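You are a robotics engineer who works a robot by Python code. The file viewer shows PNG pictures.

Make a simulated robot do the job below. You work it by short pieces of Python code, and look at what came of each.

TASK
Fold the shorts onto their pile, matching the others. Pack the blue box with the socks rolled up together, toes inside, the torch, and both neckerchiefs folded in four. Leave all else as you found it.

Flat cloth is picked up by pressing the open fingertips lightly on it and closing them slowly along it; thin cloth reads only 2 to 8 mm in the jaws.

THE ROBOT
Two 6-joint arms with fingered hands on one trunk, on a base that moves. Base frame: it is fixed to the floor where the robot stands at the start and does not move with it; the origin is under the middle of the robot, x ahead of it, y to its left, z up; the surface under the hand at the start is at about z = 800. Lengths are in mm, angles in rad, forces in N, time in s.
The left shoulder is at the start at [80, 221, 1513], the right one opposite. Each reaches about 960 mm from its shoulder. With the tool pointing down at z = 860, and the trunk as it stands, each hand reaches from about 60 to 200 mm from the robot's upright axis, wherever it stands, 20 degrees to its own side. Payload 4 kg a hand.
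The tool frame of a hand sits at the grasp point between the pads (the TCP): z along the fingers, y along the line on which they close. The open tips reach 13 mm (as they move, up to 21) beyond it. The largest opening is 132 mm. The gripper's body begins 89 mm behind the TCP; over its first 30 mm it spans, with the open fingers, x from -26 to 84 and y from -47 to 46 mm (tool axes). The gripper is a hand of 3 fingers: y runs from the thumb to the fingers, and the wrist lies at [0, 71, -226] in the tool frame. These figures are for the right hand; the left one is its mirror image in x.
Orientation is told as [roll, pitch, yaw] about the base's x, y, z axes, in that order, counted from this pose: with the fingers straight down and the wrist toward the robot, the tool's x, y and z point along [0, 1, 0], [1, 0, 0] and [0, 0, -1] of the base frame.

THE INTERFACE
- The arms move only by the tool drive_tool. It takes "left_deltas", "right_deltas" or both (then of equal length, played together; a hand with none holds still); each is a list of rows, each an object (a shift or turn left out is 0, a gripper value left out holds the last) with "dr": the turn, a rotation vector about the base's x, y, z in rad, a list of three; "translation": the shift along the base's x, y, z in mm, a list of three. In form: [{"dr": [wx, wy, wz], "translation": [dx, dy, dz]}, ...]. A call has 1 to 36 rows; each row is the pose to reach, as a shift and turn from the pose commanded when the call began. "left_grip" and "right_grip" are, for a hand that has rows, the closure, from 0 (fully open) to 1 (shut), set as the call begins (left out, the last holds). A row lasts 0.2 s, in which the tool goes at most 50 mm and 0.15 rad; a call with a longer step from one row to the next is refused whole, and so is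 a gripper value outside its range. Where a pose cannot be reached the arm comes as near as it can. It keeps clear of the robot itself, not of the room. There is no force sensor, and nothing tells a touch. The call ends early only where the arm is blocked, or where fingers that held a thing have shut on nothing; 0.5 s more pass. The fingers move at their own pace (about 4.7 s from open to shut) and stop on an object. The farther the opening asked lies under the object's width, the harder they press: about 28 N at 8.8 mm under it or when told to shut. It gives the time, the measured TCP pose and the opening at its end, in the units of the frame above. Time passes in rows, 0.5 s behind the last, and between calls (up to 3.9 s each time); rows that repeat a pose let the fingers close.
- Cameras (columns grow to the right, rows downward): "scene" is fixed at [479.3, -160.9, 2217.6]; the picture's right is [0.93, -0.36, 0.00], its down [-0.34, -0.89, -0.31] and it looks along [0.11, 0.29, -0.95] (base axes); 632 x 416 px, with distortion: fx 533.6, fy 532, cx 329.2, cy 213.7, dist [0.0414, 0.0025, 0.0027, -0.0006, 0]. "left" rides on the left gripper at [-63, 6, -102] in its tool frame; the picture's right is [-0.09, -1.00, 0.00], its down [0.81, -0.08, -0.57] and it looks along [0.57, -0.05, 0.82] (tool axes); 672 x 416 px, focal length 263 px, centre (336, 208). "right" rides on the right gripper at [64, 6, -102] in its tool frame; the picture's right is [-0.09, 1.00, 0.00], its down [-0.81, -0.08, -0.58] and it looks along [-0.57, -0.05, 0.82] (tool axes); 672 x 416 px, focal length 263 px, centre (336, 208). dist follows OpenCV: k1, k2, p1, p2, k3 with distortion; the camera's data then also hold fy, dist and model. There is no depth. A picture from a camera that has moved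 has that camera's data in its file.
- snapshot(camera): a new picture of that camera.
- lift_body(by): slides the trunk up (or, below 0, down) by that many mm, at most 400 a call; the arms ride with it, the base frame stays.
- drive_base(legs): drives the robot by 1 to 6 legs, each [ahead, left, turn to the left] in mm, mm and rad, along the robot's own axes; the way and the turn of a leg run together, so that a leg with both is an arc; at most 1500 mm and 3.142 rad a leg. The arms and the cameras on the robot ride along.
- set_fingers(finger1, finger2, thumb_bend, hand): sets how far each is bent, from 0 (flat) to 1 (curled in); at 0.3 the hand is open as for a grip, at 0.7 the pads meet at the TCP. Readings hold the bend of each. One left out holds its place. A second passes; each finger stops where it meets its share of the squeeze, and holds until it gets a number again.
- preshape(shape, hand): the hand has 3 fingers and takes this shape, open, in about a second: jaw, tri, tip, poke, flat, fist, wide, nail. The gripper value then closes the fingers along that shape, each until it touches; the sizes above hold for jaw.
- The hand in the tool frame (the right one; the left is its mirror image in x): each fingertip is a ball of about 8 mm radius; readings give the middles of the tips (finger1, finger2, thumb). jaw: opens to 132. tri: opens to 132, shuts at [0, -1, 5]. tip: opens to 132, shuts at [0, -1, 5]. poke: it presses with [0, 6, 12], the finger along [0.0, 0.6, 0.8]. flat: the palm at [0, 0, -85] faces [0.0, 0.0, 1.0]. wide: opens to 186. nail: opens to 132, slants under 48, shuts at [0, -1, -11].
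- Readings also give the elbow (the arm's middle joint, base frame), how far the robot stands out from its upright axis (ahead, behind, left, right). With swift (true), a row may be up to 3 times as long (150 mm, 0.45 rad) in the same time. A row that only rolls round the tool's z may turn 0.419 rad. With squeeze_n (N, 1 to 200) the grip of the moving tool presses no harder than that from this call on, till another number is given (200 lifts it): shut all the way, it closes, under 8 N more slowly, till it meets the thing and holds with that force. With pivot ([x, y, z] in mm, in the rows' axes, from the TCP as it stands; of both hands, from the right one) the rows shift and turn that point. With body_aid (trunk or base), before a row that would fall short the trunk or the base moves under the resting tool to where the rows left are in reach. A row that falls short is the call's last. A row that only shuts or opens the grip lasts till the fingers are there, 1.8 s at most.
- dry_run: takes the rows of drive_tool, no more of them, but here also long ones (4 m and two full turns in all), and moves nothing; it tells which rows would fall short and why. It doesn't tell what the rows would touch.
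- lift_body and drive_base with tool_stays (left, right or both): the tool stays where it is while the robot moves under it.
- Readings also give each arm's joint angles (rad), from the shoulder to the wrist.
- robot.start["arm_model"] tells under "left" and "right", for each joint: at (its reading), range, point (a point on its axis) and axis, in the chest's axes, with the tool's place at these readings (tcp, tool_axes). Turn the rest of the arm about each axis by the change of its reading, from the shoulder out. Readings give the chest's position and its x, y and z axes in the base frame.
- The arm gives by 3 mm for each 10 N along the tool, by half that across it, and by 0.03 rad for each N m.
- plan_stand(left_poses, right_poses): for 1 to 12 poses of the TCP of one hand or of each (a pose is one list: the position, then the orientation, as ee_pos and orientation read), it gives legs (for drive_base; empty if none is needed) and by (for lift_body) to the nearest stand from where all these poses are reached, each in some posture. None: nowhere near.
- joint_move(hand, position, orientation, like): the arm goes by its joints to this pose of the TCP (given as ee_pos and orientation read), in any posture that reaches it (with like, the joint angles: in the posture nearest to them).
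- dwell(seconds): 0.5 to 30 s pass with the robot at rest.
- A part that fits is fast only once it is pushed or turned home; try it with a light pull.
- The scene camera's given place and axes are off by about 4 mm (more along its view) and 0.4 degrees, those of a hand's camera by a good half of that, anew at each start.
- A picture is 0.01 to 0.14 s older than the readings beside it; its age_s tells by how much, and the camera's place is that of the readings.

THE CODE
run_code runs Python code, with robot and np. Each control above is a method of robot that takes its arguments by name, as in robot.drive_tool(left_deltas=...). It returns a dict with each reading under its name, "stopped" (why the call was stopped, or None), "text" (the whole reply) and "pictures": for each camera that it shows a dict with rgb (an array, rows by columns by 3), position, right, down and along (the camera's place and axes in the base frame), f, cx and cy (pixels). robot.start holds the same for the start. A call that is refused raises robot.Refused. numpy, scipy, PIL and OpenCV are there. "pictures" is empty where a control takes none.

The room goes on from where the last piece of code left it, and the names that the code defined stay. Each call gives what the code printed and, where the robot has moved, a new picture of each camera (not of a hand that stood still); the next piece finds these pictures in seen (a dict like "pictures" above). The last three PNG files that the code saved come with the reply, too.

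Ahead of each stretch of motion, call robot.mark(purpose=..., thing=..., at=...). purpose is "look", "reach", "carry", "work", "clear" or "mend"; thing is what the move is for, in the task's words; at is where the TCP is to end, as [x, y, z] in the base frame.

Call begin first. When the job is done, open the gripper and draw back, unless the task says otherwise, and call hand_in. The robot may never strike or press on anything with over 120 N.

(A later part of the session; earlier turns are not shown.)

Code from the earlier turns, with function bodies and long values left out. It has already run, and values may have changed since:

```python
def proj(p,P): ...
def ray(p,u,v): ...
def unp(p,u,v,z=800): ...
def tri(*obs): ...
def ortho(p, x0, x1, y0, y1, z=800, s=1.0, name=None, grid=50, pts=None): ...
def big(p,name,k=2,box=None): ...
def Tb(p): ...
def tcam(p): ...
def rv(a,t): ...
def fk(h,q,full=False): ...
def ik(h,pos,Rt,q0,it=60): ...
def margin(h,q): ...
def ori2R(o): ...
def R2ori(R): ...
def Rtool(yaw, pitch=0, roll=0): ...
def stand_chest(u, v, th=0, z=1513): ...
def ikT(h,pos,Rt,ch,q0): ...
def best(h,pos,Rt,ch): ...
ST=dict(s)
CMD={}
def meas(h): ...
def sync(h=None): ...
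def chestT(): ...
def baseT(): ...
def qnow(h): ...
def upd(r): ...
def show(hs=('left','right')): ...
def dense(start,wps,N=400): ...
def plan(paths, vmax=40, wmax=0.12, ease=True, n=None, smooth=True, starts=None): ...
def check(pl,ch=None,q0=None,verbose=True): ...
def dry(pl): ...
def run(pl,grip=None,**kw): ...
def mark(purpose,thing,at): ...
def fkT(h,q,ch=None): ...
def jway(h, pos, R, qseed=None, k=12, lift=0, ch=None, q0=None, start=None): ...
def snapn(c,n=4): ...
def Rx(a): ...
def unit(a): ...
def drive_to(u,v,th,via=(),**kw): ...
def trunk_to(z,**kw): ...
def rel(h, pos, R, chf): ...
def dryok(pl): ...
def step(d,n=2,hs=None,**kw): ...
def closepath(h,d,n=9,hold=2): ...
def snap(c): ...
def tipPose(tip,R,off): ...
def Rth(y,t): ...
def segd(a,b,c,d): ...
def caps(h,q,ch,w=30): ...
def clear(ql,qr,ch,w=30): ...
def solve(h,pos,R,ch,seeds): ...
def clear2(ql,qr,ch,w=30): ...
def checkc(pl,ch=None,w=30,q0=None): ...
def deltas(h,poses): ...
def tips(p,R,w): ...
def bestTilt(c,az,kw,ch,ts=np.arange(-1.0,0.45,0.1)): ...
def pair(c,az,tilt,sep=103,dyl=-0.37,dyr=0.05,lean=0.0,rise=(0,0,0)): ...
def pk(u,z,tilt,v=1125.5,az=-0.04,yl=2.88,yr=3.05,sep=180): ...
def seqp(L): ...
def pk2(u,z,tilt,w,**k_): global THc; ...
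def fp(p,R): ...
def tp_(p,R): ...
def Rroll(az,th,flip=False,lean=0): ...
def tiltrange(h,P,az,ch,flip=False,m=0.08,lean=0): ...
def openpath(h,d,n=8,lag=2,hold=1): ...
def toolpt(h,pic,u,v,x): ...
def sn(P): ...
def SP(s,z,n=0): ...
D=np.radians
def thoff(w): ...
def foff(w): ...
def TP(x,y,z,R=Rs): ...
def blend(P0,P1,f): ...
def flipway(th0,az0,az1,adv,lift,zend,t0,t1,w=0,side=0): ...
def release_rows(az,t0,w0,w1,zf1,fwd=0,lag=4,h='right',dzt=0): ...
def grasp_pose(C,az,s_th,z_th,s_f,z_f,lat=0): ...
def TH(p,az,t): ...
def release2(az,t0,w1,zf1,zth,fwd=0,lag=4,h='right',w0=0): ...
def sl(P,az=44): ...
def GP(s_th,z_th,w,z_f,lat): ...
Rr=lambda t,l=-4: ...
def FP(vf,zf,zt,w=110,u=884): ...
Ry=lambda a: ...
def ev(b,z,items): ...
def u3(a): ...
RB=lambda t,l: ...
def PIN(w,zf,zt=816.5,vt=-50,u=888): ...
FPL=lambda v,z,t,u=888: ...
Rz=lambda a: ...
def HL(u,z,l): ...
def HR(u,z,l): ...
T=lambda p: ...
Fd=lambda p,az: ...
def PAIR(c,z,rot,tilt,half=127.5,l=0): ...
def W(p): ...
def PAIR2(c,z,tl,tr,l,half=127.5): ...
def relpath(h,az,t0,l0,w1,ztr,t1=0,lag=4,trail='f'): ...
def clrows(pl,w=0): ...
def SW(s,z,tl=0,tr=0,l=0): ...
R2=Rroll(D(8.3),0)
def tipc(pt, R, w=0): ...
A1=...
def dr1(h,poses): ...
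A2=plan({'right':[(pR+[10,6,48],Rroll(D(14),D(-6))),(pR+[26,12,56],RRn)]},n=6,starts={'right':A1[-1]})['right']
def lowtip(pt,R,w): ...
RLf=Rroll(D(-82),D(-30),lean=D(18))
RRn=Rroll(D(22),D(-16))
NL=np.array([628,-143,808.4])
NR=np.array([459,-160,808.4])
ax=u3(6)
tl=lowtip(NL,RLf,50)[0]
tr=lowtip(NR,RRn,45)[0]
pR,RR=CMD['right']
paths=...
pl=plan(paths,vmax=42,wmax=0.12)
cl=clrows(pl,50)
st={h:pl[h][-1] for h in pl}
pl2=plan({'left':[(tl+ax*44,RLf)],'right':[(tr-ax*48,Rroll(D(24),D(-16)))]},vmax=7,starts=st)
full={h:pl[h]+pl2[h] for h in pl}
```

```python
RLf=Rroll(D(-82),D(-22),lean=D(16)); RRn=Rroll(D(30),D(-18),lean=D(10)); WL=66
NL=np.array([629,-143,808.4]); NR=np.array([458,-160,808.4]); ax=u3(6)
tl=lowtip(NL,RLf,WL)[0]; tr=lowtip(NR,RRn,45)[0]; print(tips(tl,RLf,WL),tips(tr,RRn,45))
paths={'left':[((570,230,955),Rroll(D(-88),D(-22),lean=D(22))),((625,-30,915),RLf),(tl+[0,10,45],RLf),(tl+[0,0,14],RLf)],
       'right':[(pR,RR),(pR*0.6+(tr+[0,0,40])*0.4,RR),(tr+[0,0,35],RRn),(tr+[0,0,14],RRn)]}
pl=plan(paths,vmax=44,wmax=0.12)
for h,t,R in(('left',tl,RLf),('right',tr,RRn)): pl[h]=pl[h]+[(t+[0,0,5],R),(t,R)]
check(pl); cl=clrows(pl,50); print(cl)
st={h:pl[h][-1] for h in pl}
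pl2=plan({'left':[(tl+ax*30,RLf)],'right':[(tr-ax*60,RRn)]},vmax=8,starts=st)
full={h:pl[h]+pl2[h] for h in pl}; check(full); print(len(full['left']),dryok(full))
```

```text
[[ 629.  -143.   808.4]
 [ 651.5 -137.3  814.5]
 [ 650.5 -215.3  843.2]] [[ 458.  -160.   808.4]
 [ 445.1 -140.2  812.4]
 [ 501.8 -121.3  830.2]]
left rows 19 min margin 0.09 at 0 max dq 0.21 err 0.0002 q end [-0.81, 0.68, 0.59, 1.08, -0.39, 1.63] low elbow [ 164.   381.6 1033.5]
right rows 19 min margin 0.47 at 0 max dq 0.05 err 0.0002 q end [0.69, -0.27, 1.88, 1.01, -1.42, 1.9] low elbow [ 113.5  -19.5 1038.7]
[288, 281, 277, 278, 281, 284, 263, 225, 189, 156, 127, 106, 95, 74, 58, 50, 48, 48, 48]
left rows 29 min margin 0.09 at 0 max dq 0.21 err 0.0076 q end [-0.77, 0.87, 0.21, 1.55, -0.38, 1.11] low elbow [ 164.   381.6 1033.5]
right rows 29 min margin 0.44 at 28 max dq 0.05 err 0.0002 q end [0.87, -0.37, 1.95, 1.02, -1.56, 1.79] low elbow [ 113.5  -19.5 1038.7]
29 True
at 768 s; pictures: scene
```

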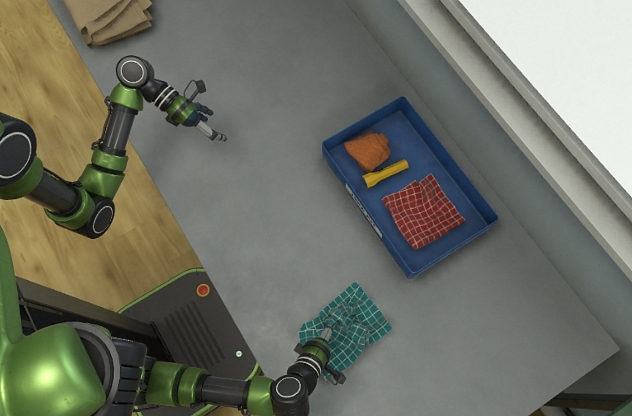

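```python
pl2=plan({'left':[(tl+ax*18,RLf)],'right':[(tr-ax*72,RRn)]},vmax=9,starts=st)
full={h:pl[h]+pl2[h] for h in pl}; check(full)
if dryok(full):
    mark('mend','teal neckerchief: stretch it flat',pl2['right'][-1][0])
    r=run(pl,grip={'left':1-WL/132}); show(); print(ST['left_fingertips'],ST['right_fingertips'])
    ps=snap('scene'); pr_=snap('right'); pl_=snap('left')
    ortho(ps,330,800,-330,100,z=805,s=2,name='o.png',grid=50)
    big(pr_,'r.png',1.5); big(pl_,'l.png',1.5)
```

```text
left rows 29 min margin 0.09 at 0 max dq 0.21 err 0.0002 q end [-0.79, 0.77, 0.42, 1.28, -0.38, 1.41] low elbow [ 164.   381.6 1033.5]
right rows 29 min margin 0.41 at 28 max dq 0.05 err 0.0002 q end [0.91, -0.39, 1.97, 1.02, -1.6, 1.76] low elbow [ 113.5  -19.5 1038.7]
left pos [ 643.3 -177.2  832.2] err [-0.5 -1.6  0.8] ori [-0.28, 0.38, 1.71] w 65.3 q [-0.82, 0.66, 0.64, 1.01, -0.4, 1.7]
right pos [ 473.9 -138.8  825.7] err [-1.4 -1.4  1.1] ori [-0.17, 0.32, -2.62] w 45.2 q [0.71, -0.28, 1.89, 1.02, -1.44, 1.89]
t 772.1 base [81.813, 162.995, -0.002] chest z 1410.3
[[-12.1, 40.4, 6.5], [12.0, 40.6, 5.4], [-0.7, -41.9, 3.8]] [[12.2, 29.9, 4.8], [-12.7, 30.7, 4.8], [0.0, -31.8, 4.1]]
at 772 s; pictures: scene, right, left, o.png, r.png, l.png
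```

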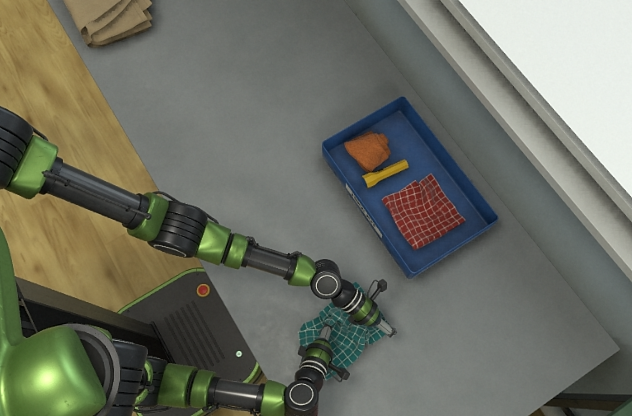

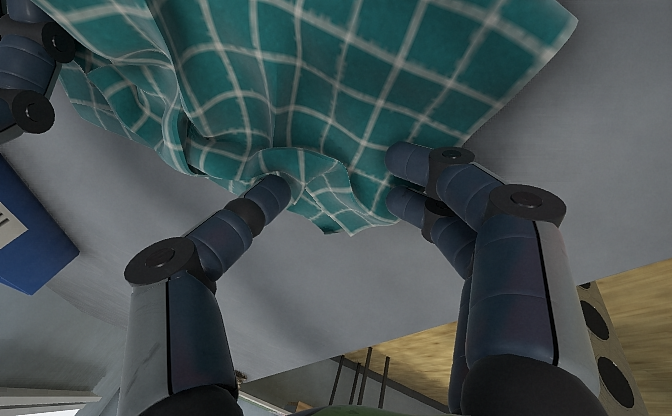

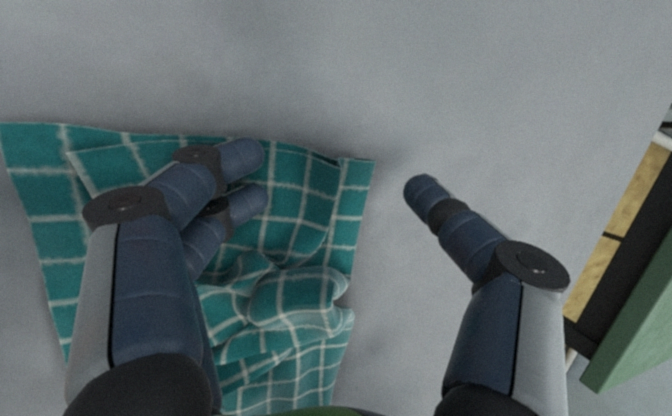

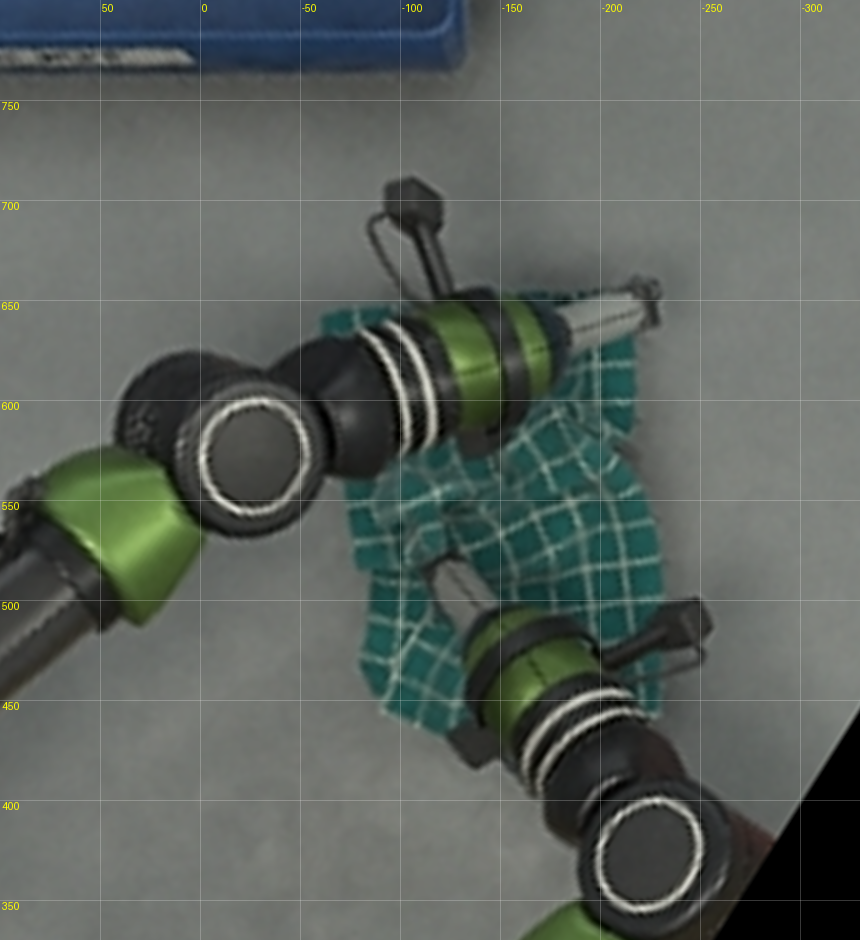

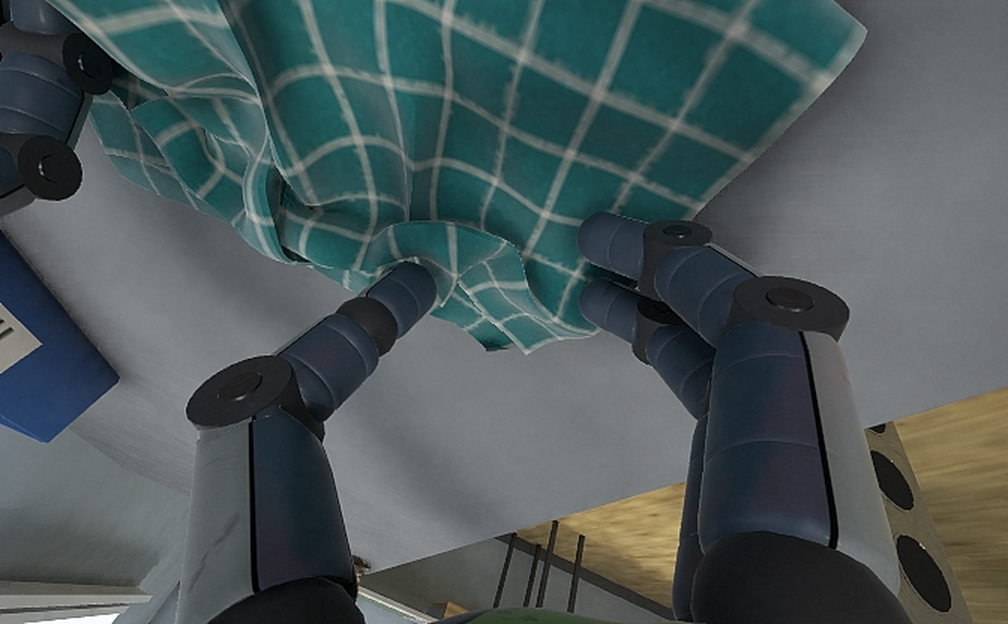

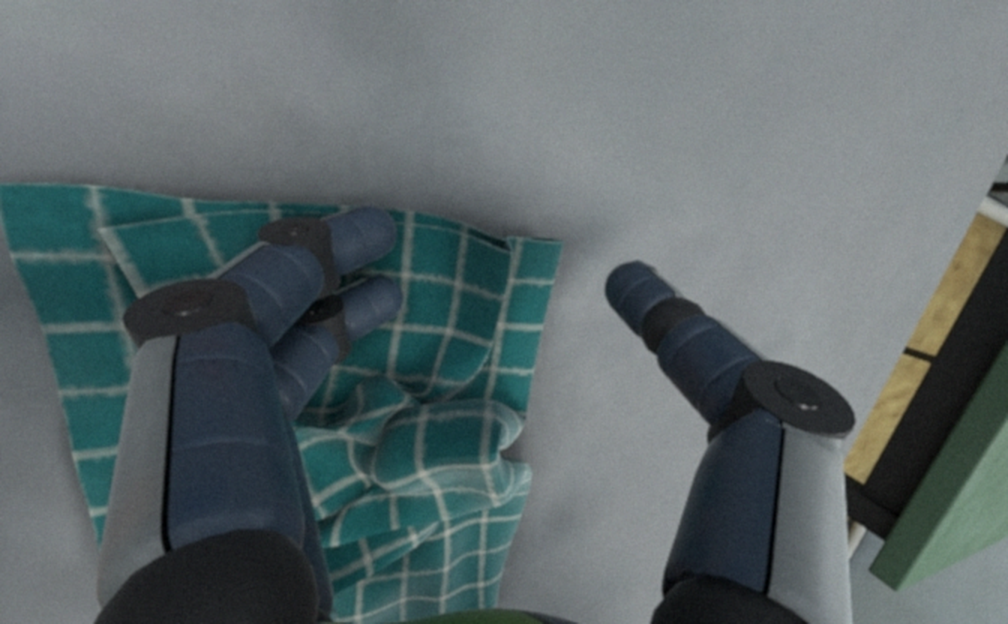

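```python
r=run(pl2); show()
ps=snap('scene'); pr_=snap('right'); pl_=snap('left')
ortho(ps,330,800,-330,100,z=805,s=2,name='o.png',grid=50)
big(pr_,'r.png',1.5); big(pl_,'l.png',1.5)
```

```text
left pos [ 660.9 -175.8  832.8] err [-0.7 -2.   1.4] ori [-0.28, 0.38, 1.71] w 65.8 q [-0.79, 0.74, 0.5, 1.16, -0.39, 1.53]
right pos [ 402.5 -146.   825.6] err [-1.2 -1.   1. ] ori [-0.17, 0.32, -2.62] w 45.8 q [0.93, -0.4, 1.98, 1.03, -1.61, 1.75]
t 774.5 base [81.813, 162.995, -0.002] chest z 1410.2
at 774 s; pictures: scene, right, left, o.png, r.png, l.png
```

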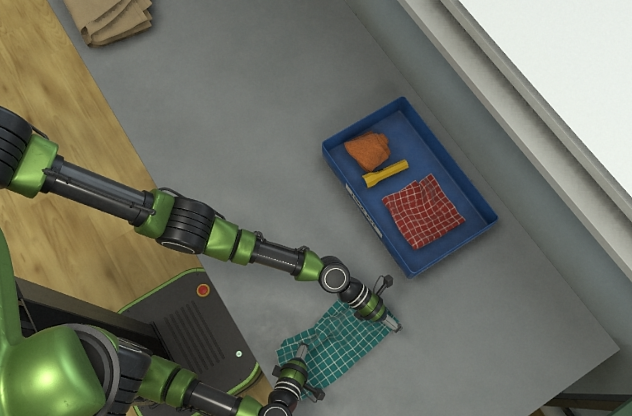

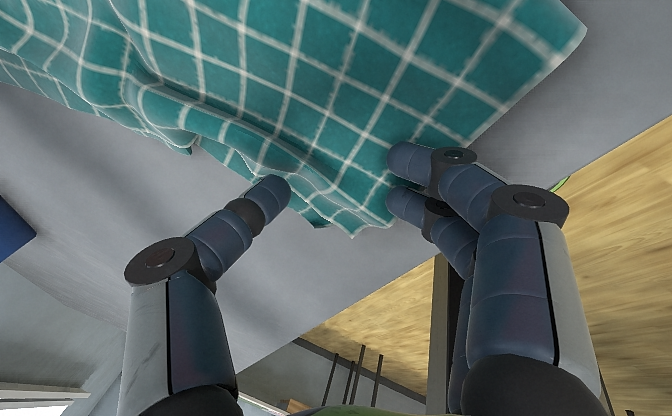

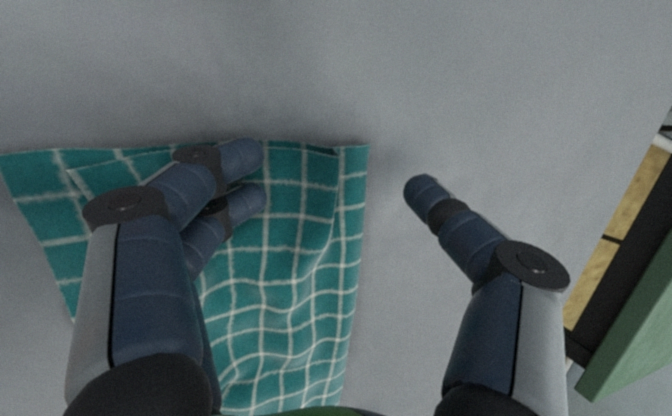

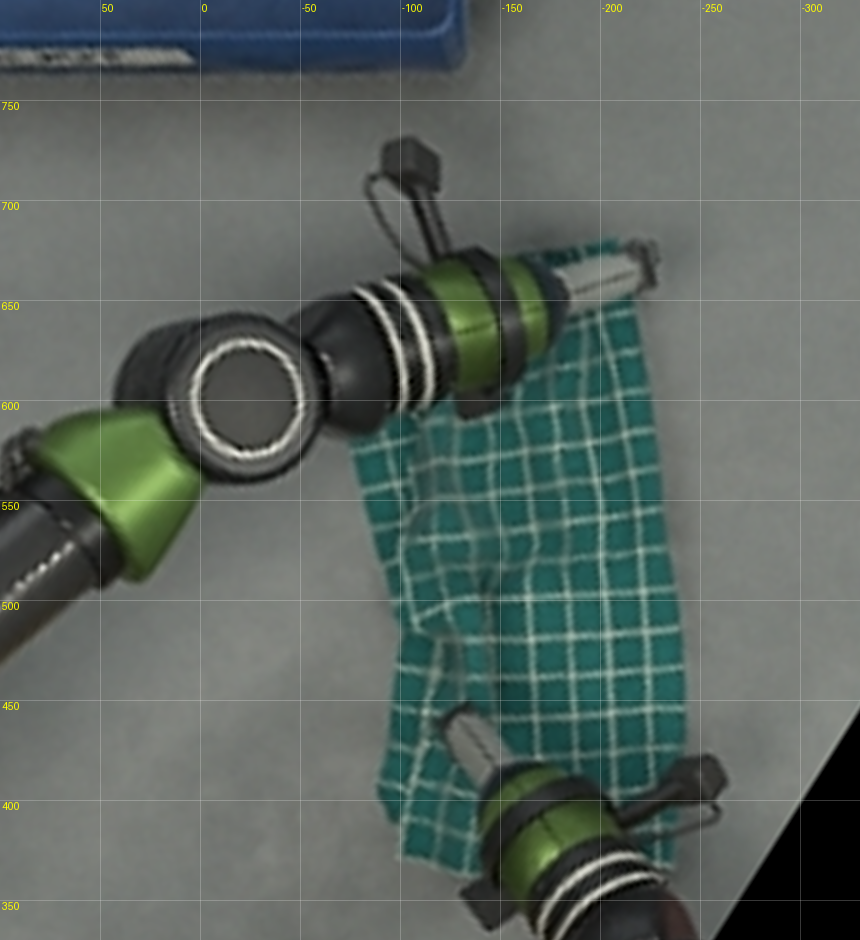

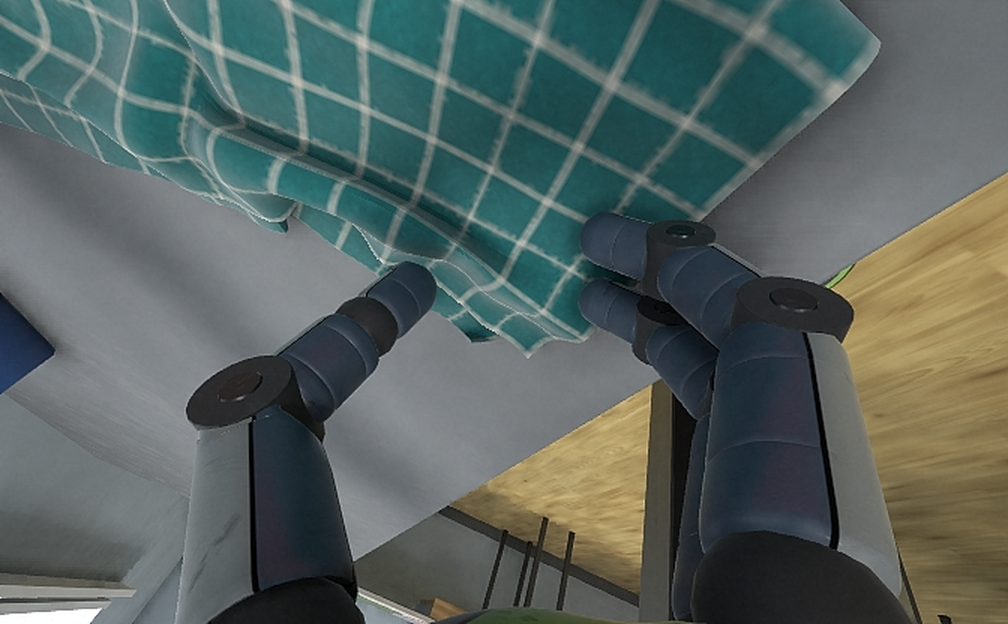

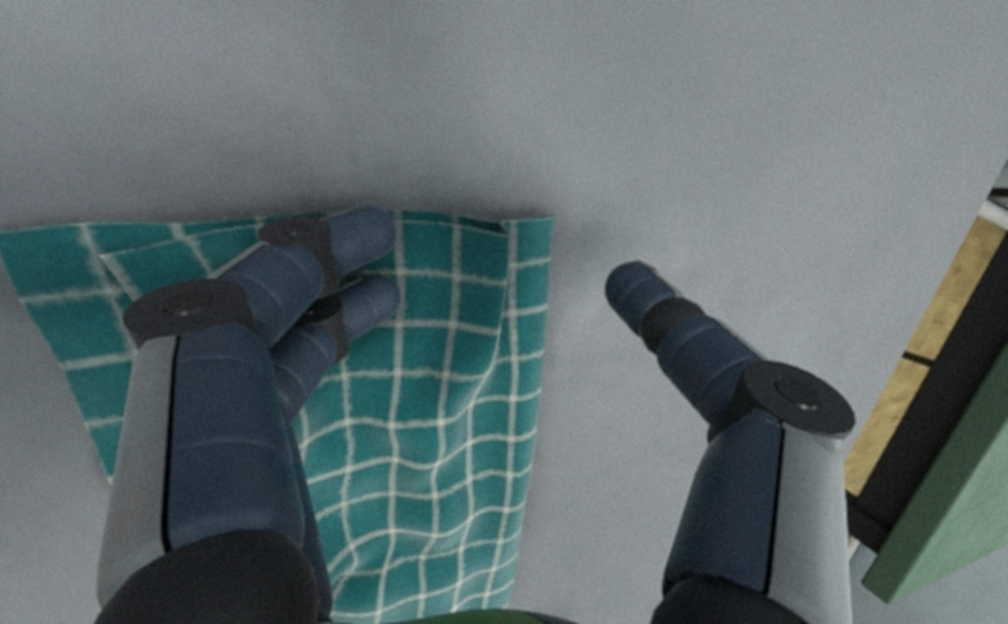

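```python
pR,RR=CMD['right']; ok=False
for az,t,l in((30,-18,10),(30,-18,18),(36,-18,22),(30,-15,28)):
    Rn=Rroll(D(az),D(t),lean=D(l))
    a=lowtip((395,-120,808.5),Rn,45)[0]; b=lowtip((379,-118,808.5),Rn,45)[0]
    P=plan({'right':[(pR+[2,2,22],RR),(a+[0,-4,24],Rn),(a+[0,0,6],Rn)]},vmax=16,wmax=0.1)['right']+[(a,Rn),(a,Rn)]+[(a+(b-a)*f,Rn) for f in(.25,.6,.9,1)]
    pl={'right':P}; check(pl); ok,msg=dr1('right',P); print(az,t,l,ok,msg)
    if ok: break
if ok:
    mark('mend','teal neckerchief: stretch it flat',b)
    r=run(pl); show()
    ps=snap('scene'); pr_=snap('right'); pl_=snap('left')
    ortho(ps,330,800,-330,100,z=805,s=2,name='o.png',grid=50)
    big(pr_,'r.png',1.5); big(pl_,'l.png',1.5)
```

```text
right rows 13 min margin 0.39 at 1 max dq 0.06 err 0.0002 q end [0.78, -0.5, 2.04, 1.02, -1.46, 1.79] low elbow [  94.9   23.6 1049. ]
30 -18 10 False right hand would fall short: row 3, 4, 5, 6, 7, 8, 9, 10, 11, 12, 13 (row 3: the arm would meet the robot's body; short by 9.0 mm and 0.0 rad; the las
right rows 13 min margin 0.38 at 2 max dq 0.06 err 0.0002 q end [0.81, -0.42, 1.97, 1.05, -1.6, 1.88] low elbow [  86.9   12.  1048. ]
30 -18 18 False right hand would fall short: row 12, 13 (row 12: the arm would meet the robot's body; short by 6.0 mm and 0.0 rad; the last pose is in reach with the 
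right rows 14 min margin 0.27 at 5 max dq 0.05 err 0.0002 q end [0.8, -0.34, 1.9, 1.06, -1.73, 1.89] low elbow [ 105.5   -7.7 1041.3]
36 -18 22 True every row is in reach
left pos [ 661.3 -175.7  832.7] err [-0.4 -1.9  1.3] ori [-0.28, 0.38, 1.71] w 65.7 q [-0.79, 0.74, 0.5, 1.16, -0.39, 1.53]
right pos [393.4 -96.6 827.4] err [-1.  -1.   0.7] ori [-0.38, 0.31, -2.51] w 45.2 q [0.82, -0.35, 1.92, 1.06, -1.75, 1.88]
t 777.6 base [81.813, 162.995, -0.002] chest z 1410.2
at 778 s; pictures: scene, right, o.png, r.png, l.png
```

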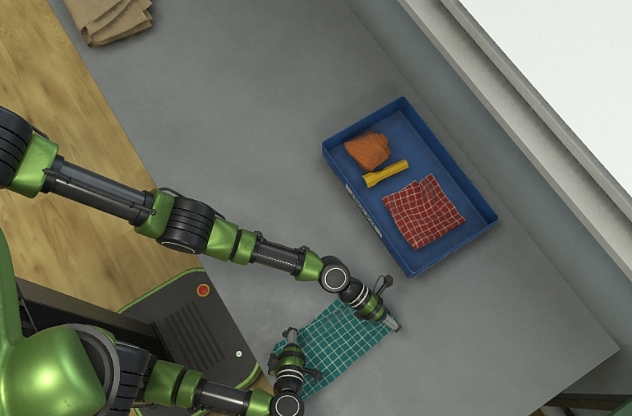

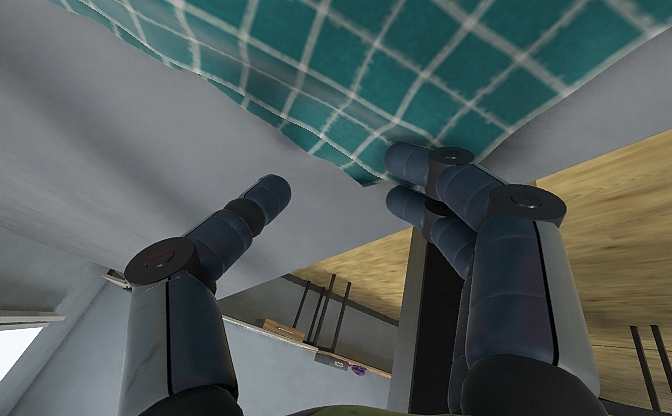

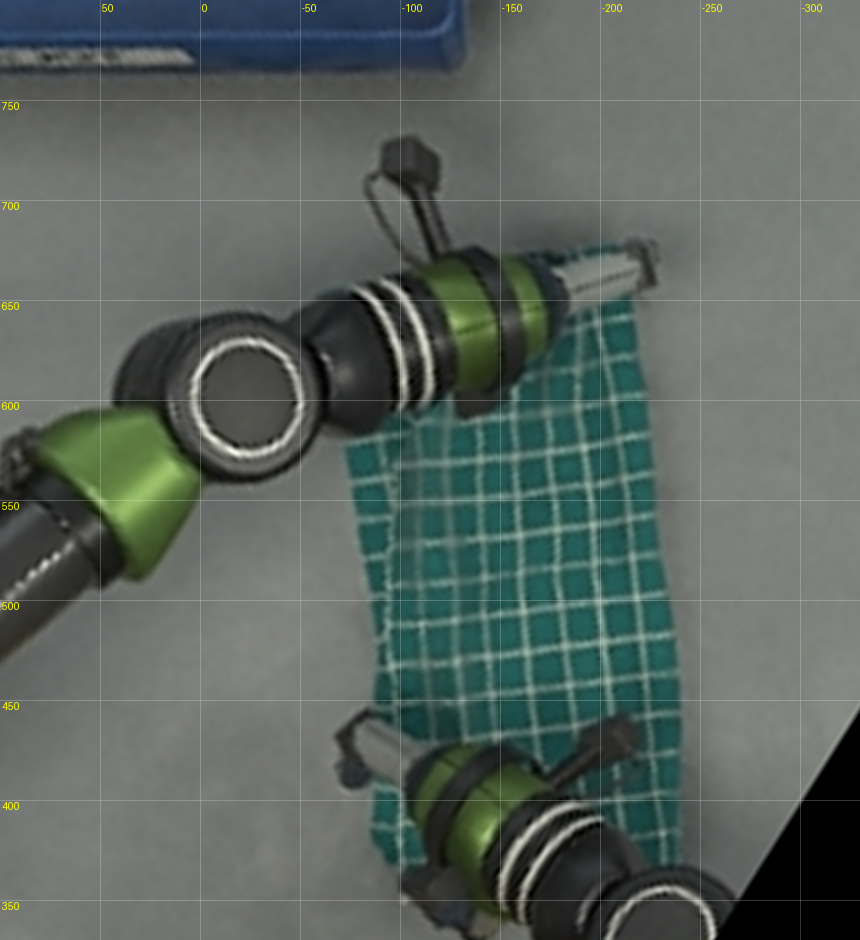

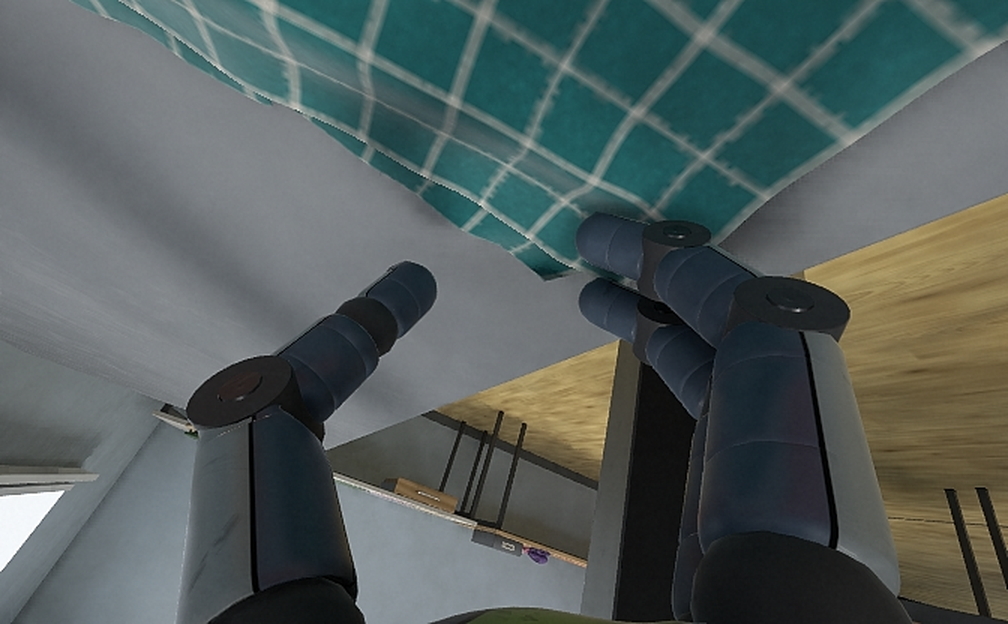

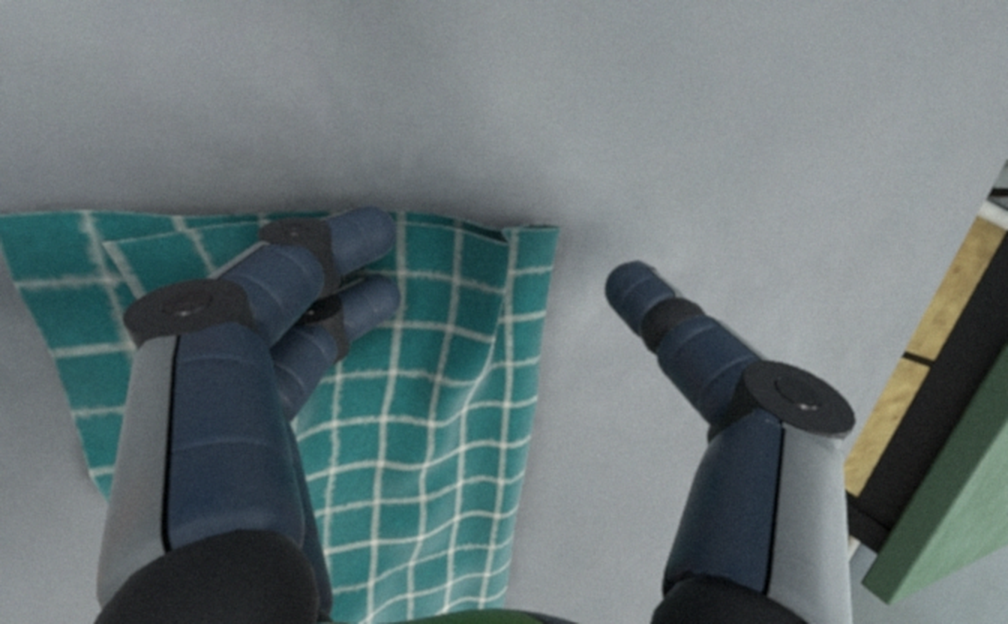

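```python
pL,RL=CMD['left']; pR,RR=CMD['right']; R2=Rroll(D(6),0)
paths={'left':[(pL+[-4,6,32],RL),((630,-60,915),RL),((570,130,945),Rroll(D(-88),D(-30),lean=D(20))),((530,270,950),Rroll(D(-90),D(-35),lean=D(22)))],
       'right':[(pR+[3,0,24],RR),((420,-110,866),Rroll(D(28),D(-13),lean=D(15))),((490,-148,868),Rroll(D(12),D(-4),lean=D(4))),((518,-156,850),R2)]}
pl=plan(paths,vmax=42,wmax=0.11); check(pl); cl=clrows(pl,80); print(cl)
if min(cl)>25 and dryok(pl):
    mark('reach','teal neckerchief',(518,-156,814))
    r=run(pl,grip={'right':1-106/132}); show()
    ps=snap('scene'); pr_=snap('right'); pl_=snap('left')
    ortho(ps,330,800,-330,100,z=803,s=2,name='o.png',grid=50)
    ortho(pr_,340,700,-260,-30,z=804,s=3,name='o2.png',grid=20); big(pl_,'l.png',1.5)
```

```text
left rows 14 min margin 0.45 at 13 max dq 0.27 err 0.0001 q end [0.23, -0.23, 2.04, 1.35, -1.56, 1.5] low elbow [ 151.2  382.8 1034.1]
right rows 14 min margin 0.26 at 0 max dq 0.10 err 0.0000 q end [0.34, -0.2, 2.0, 0.3, -1.17, 2.67] low elbow [ 125.8  -48.6 1035.2]
[110, 115, 110, 108, 117, 111, 114, 140, 178, 208, 244, 283, 310, 308]
left pos [529.3 269.3 950.6] err [-0.7 -0.7  0.6] ori [-0.39, 0.61, 1.57] w 66.0 q [0.23, -0.25, 2.06, 1.35, -1.55, 1.5]
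right pos [ 517.5 -156.1  850.7] err [-0.5 -0.1  0.7] ori [-0.0, 0.0, -3.04] w 106.2 q [0.35, -0.21, 2.01, 0.32, -1.17, 2.66]
t 781.3 base [81.813, 162.995, -0.002] chest z 1410.1
at 781 s; pictures: scene, right, left, o.png, o2.png, l.png
```

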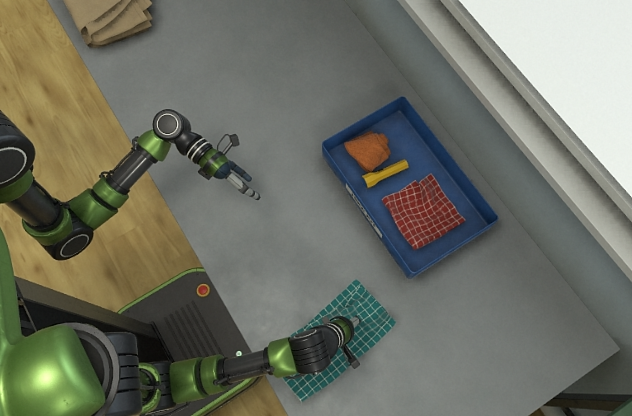

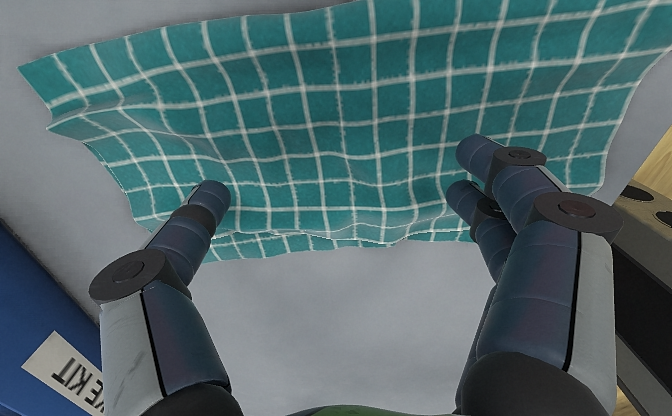

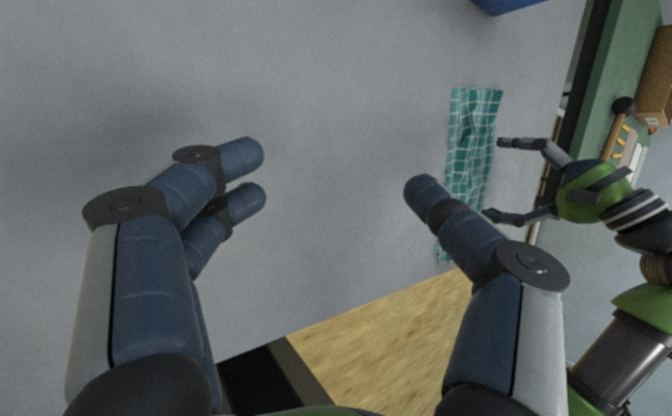

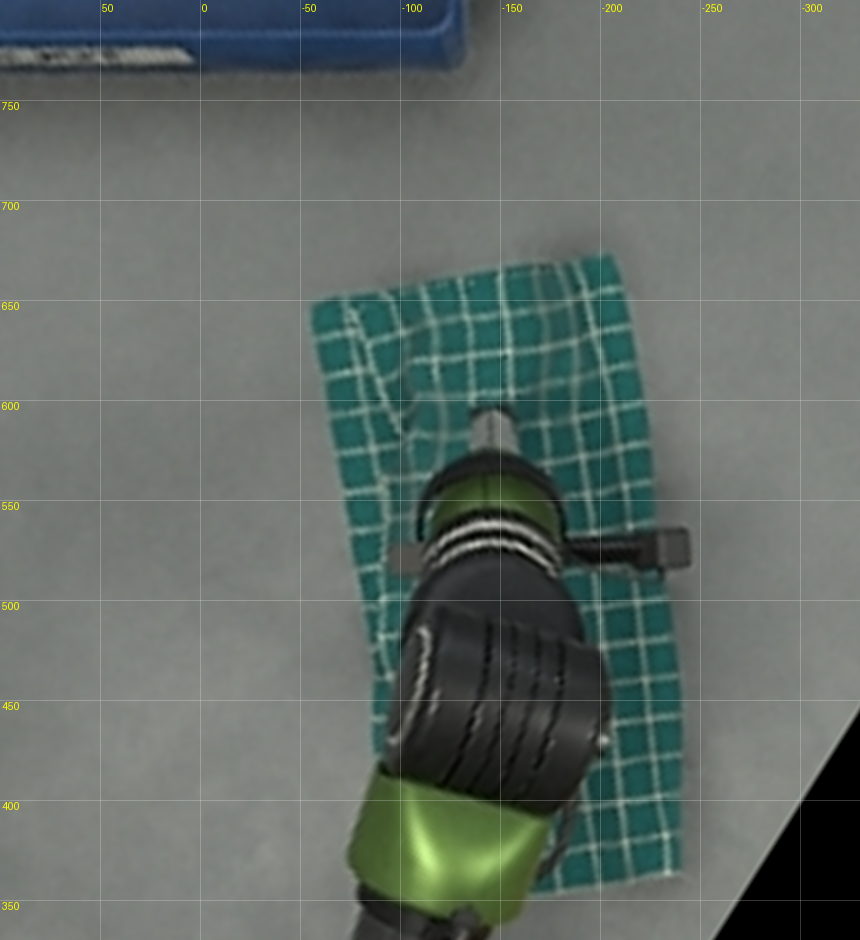

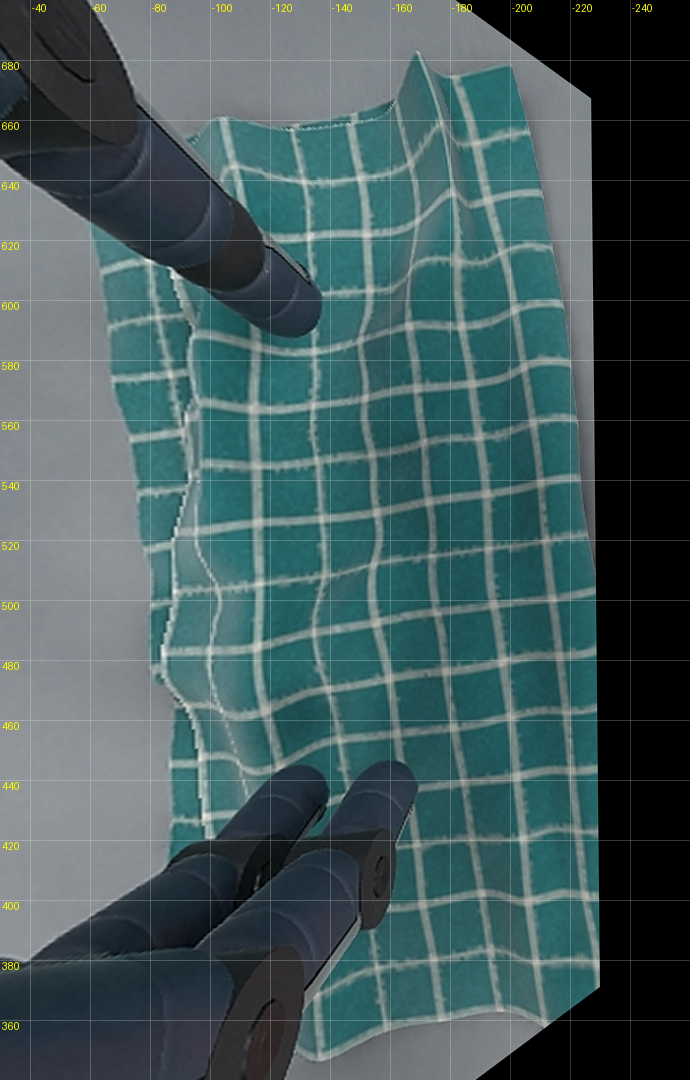

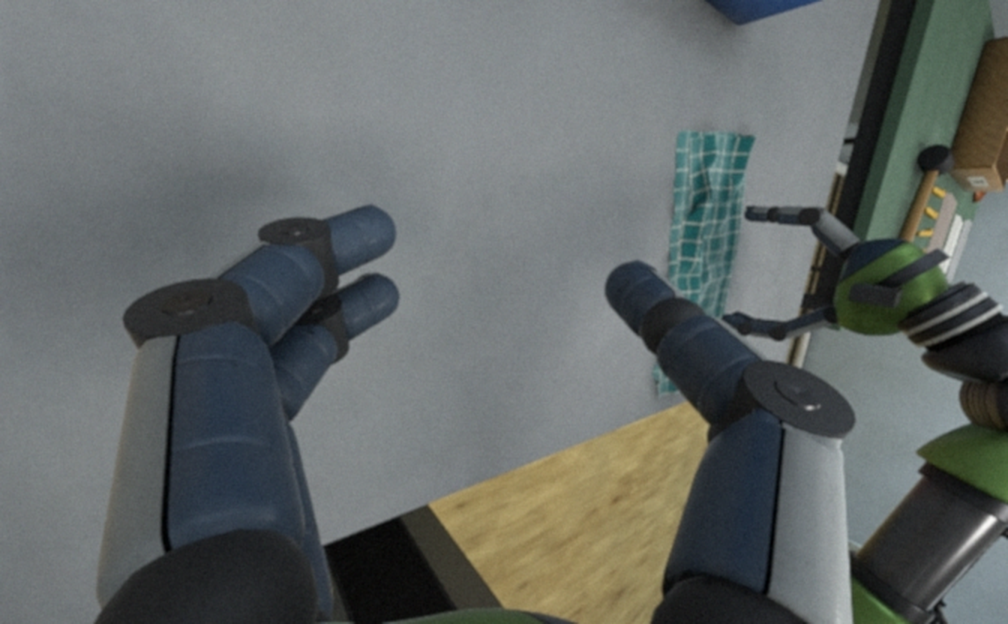

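```python
R2=Rroll(D(7.5),D(0.3))
pl=plan({'right':[((512,-160,828),R2),((511.5,-160.5,813.5),R2)]},vmax=11,wmax=0.1); check(pl)
mark('reach','teal neckerchief',(511.5,-160.5,813.5))
r=run(pl); show(['right']); print(ST['right_fingertips'])
r=run({'right':closepath('right',(0,0,0),8,2)},grip={'right':1-66/132}); show(['right']); print(ST['right_bend'],ST['right_fingertips'])
ps=snap('scene'); pr_=snap('right'); pl_=snap('left')
ortho(ps,330,800,-330,100,z=803,s=2,name='o.png',grid=50)
big(pr_,'r.png',1.5); big(pl_,'l.png',5,(420,70,600,280))
```

```text
right rows 6 min margin 0.35 at 0 max dq 0.03 err 0.0002 q end [0.37, -0.21, 1.9, 0.35, -1.09, 2.57] low elbow [ 125.2  -47.1 1035.3]
right pos [ 510.7 -159.9  814.5] err [-0.8  0.6  1. ] ori [0.0, -0.0, -3.01] w 106.2 q [0.38, -0.23, 1.92, 0.36, -1.09, 2.56]
t 782.9 base [81.813, 162.995, -0.002] chest z 1410.2
[[11.8, 60.3, 5.2], [-11.9, 59.8, 5.5], [0.4, -61.9, 4.6]]
right pos [ 510.3 -160.2  815. ] err [-1.2  0.3  1.5] ori [0.0, -0.0, -3.01] w 29.5 q [0.38, -0.23, 1.92, 0.36, -1.09, 2.56]
t 785.9 base [81.813, 162.995, -0.002] chest z 1410.2
[0.63, 0.61, 0.61] [[12.1, 21.2, 5.3], [-12.3, 22.2, 4.7], [-0.8, -23.4, 3.0]]
at 786 s; pictures: scene, right, o.png, r.png, l.png
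```

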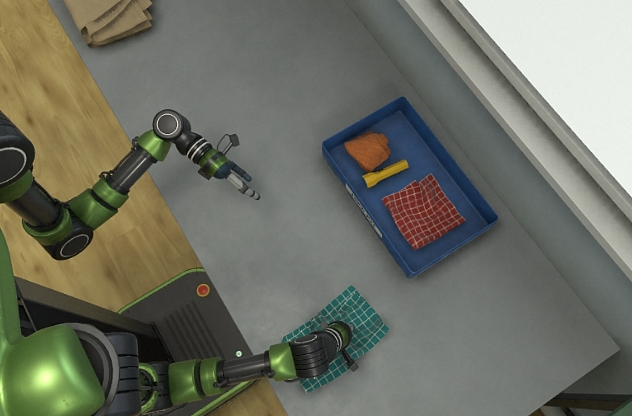

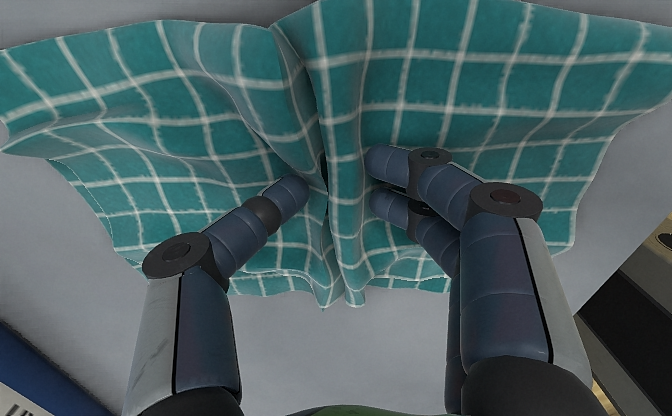

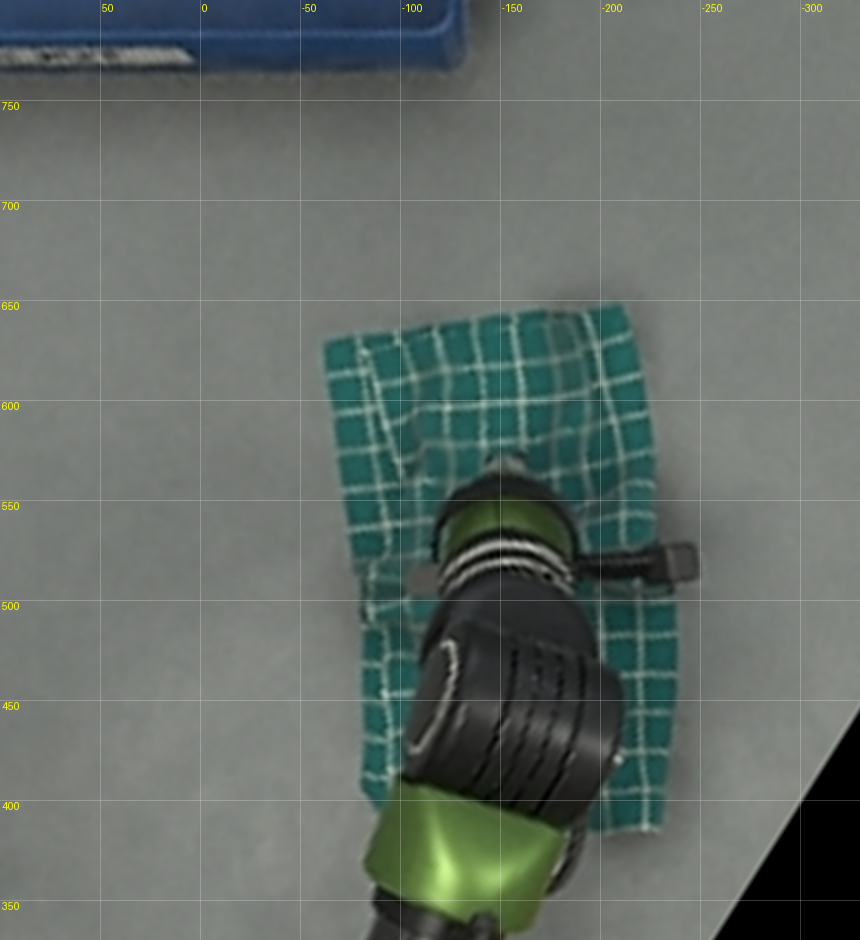

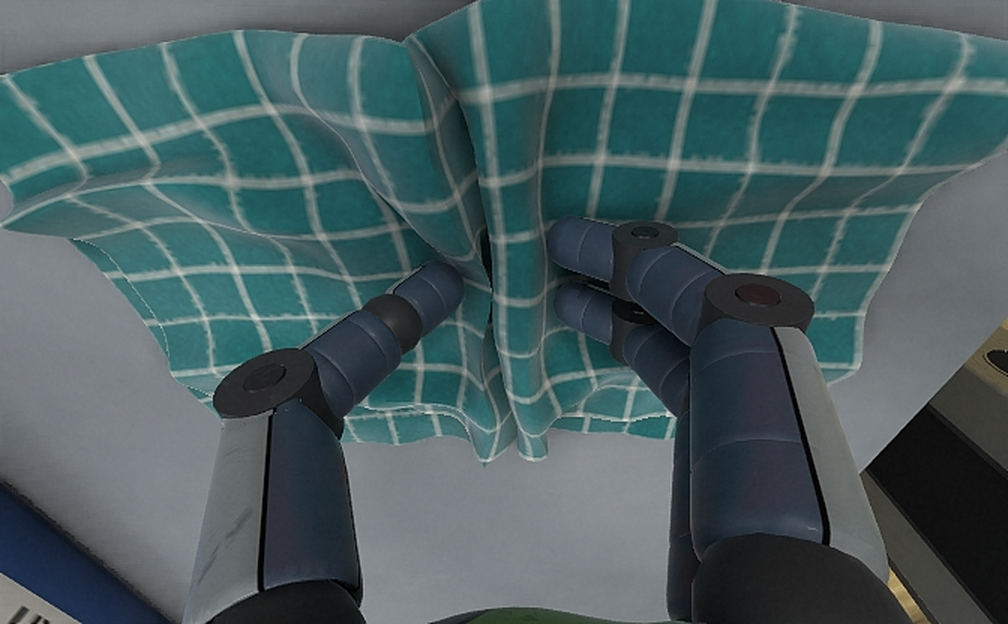

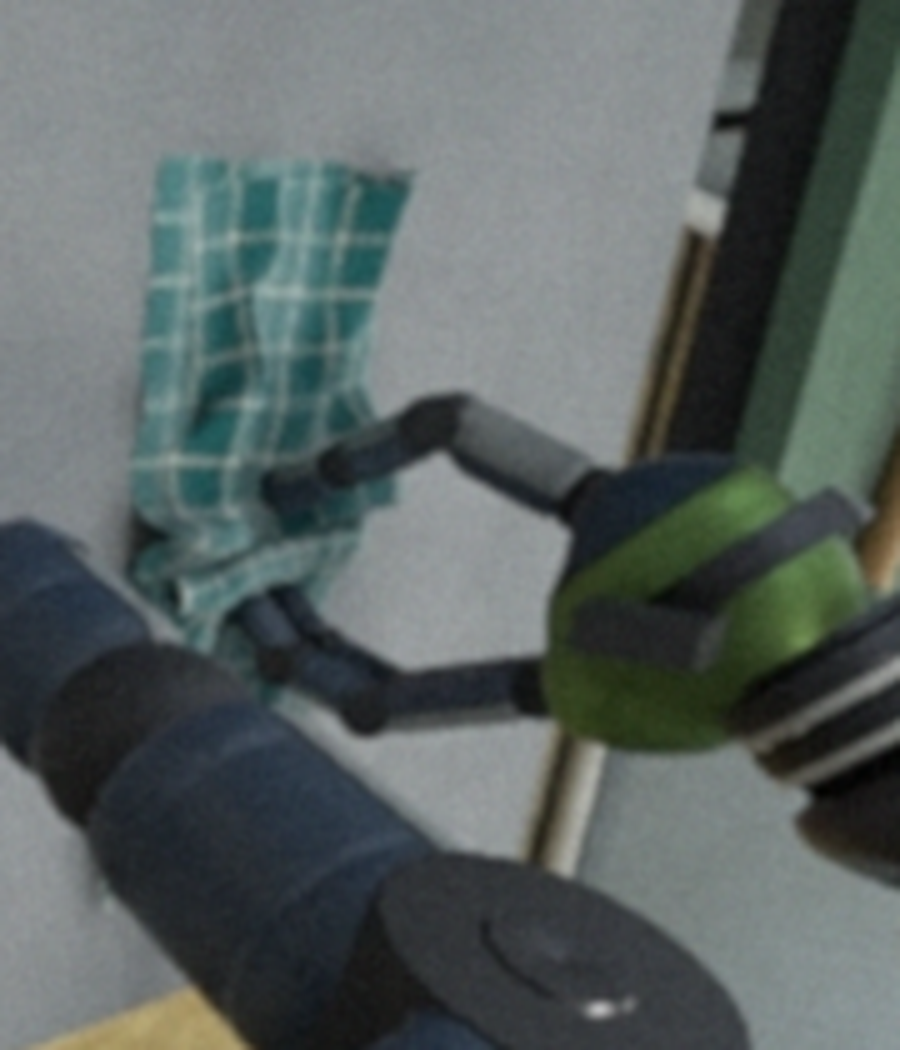

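```python
p,R=CMD['right']
mark('mend','teal neckerchief: gather one ridge',np.r_[p[:2],814.3])
r=run({'right':[(np.r_[p[:2],814.3],R)]})
r=upd(robot.set_fingers(finger1=0.62,finger2=0.62,thumb_bend=0.40,hand='right')); show(['right']); print(ST['right_bend'],ST['right_fingertips'])
ps=snap('scene'); pr_=snap('right'); pl_=snap('left')
ortho(ps,330,800,-330,100,z=803,s=2,name='o.png',grid=50)
big(pr_,'r.png',1.5); big(pl_,'l.png',5,(420,70,600,280))
```

```text
right pos [ 511.  -160.1  815.2] err [-0.5  0.4  0.9] ori [0.0, -0.0, -3.01] w 65.8 q [0.38, -0.23, 1.92, 0.36, -1.09, 2.57]
t 787.2 base [81.813, 162.995, -0.002] chest z 1410.1
[0.62, 0.62, 0.4] [[12.1, 21.2, 5.3], [-12.7, 21.2, 5.3], [-0.5, -58.5, 4.0]]
at 787 s; pictures: scene, right, o.png, r.png, l.png
```

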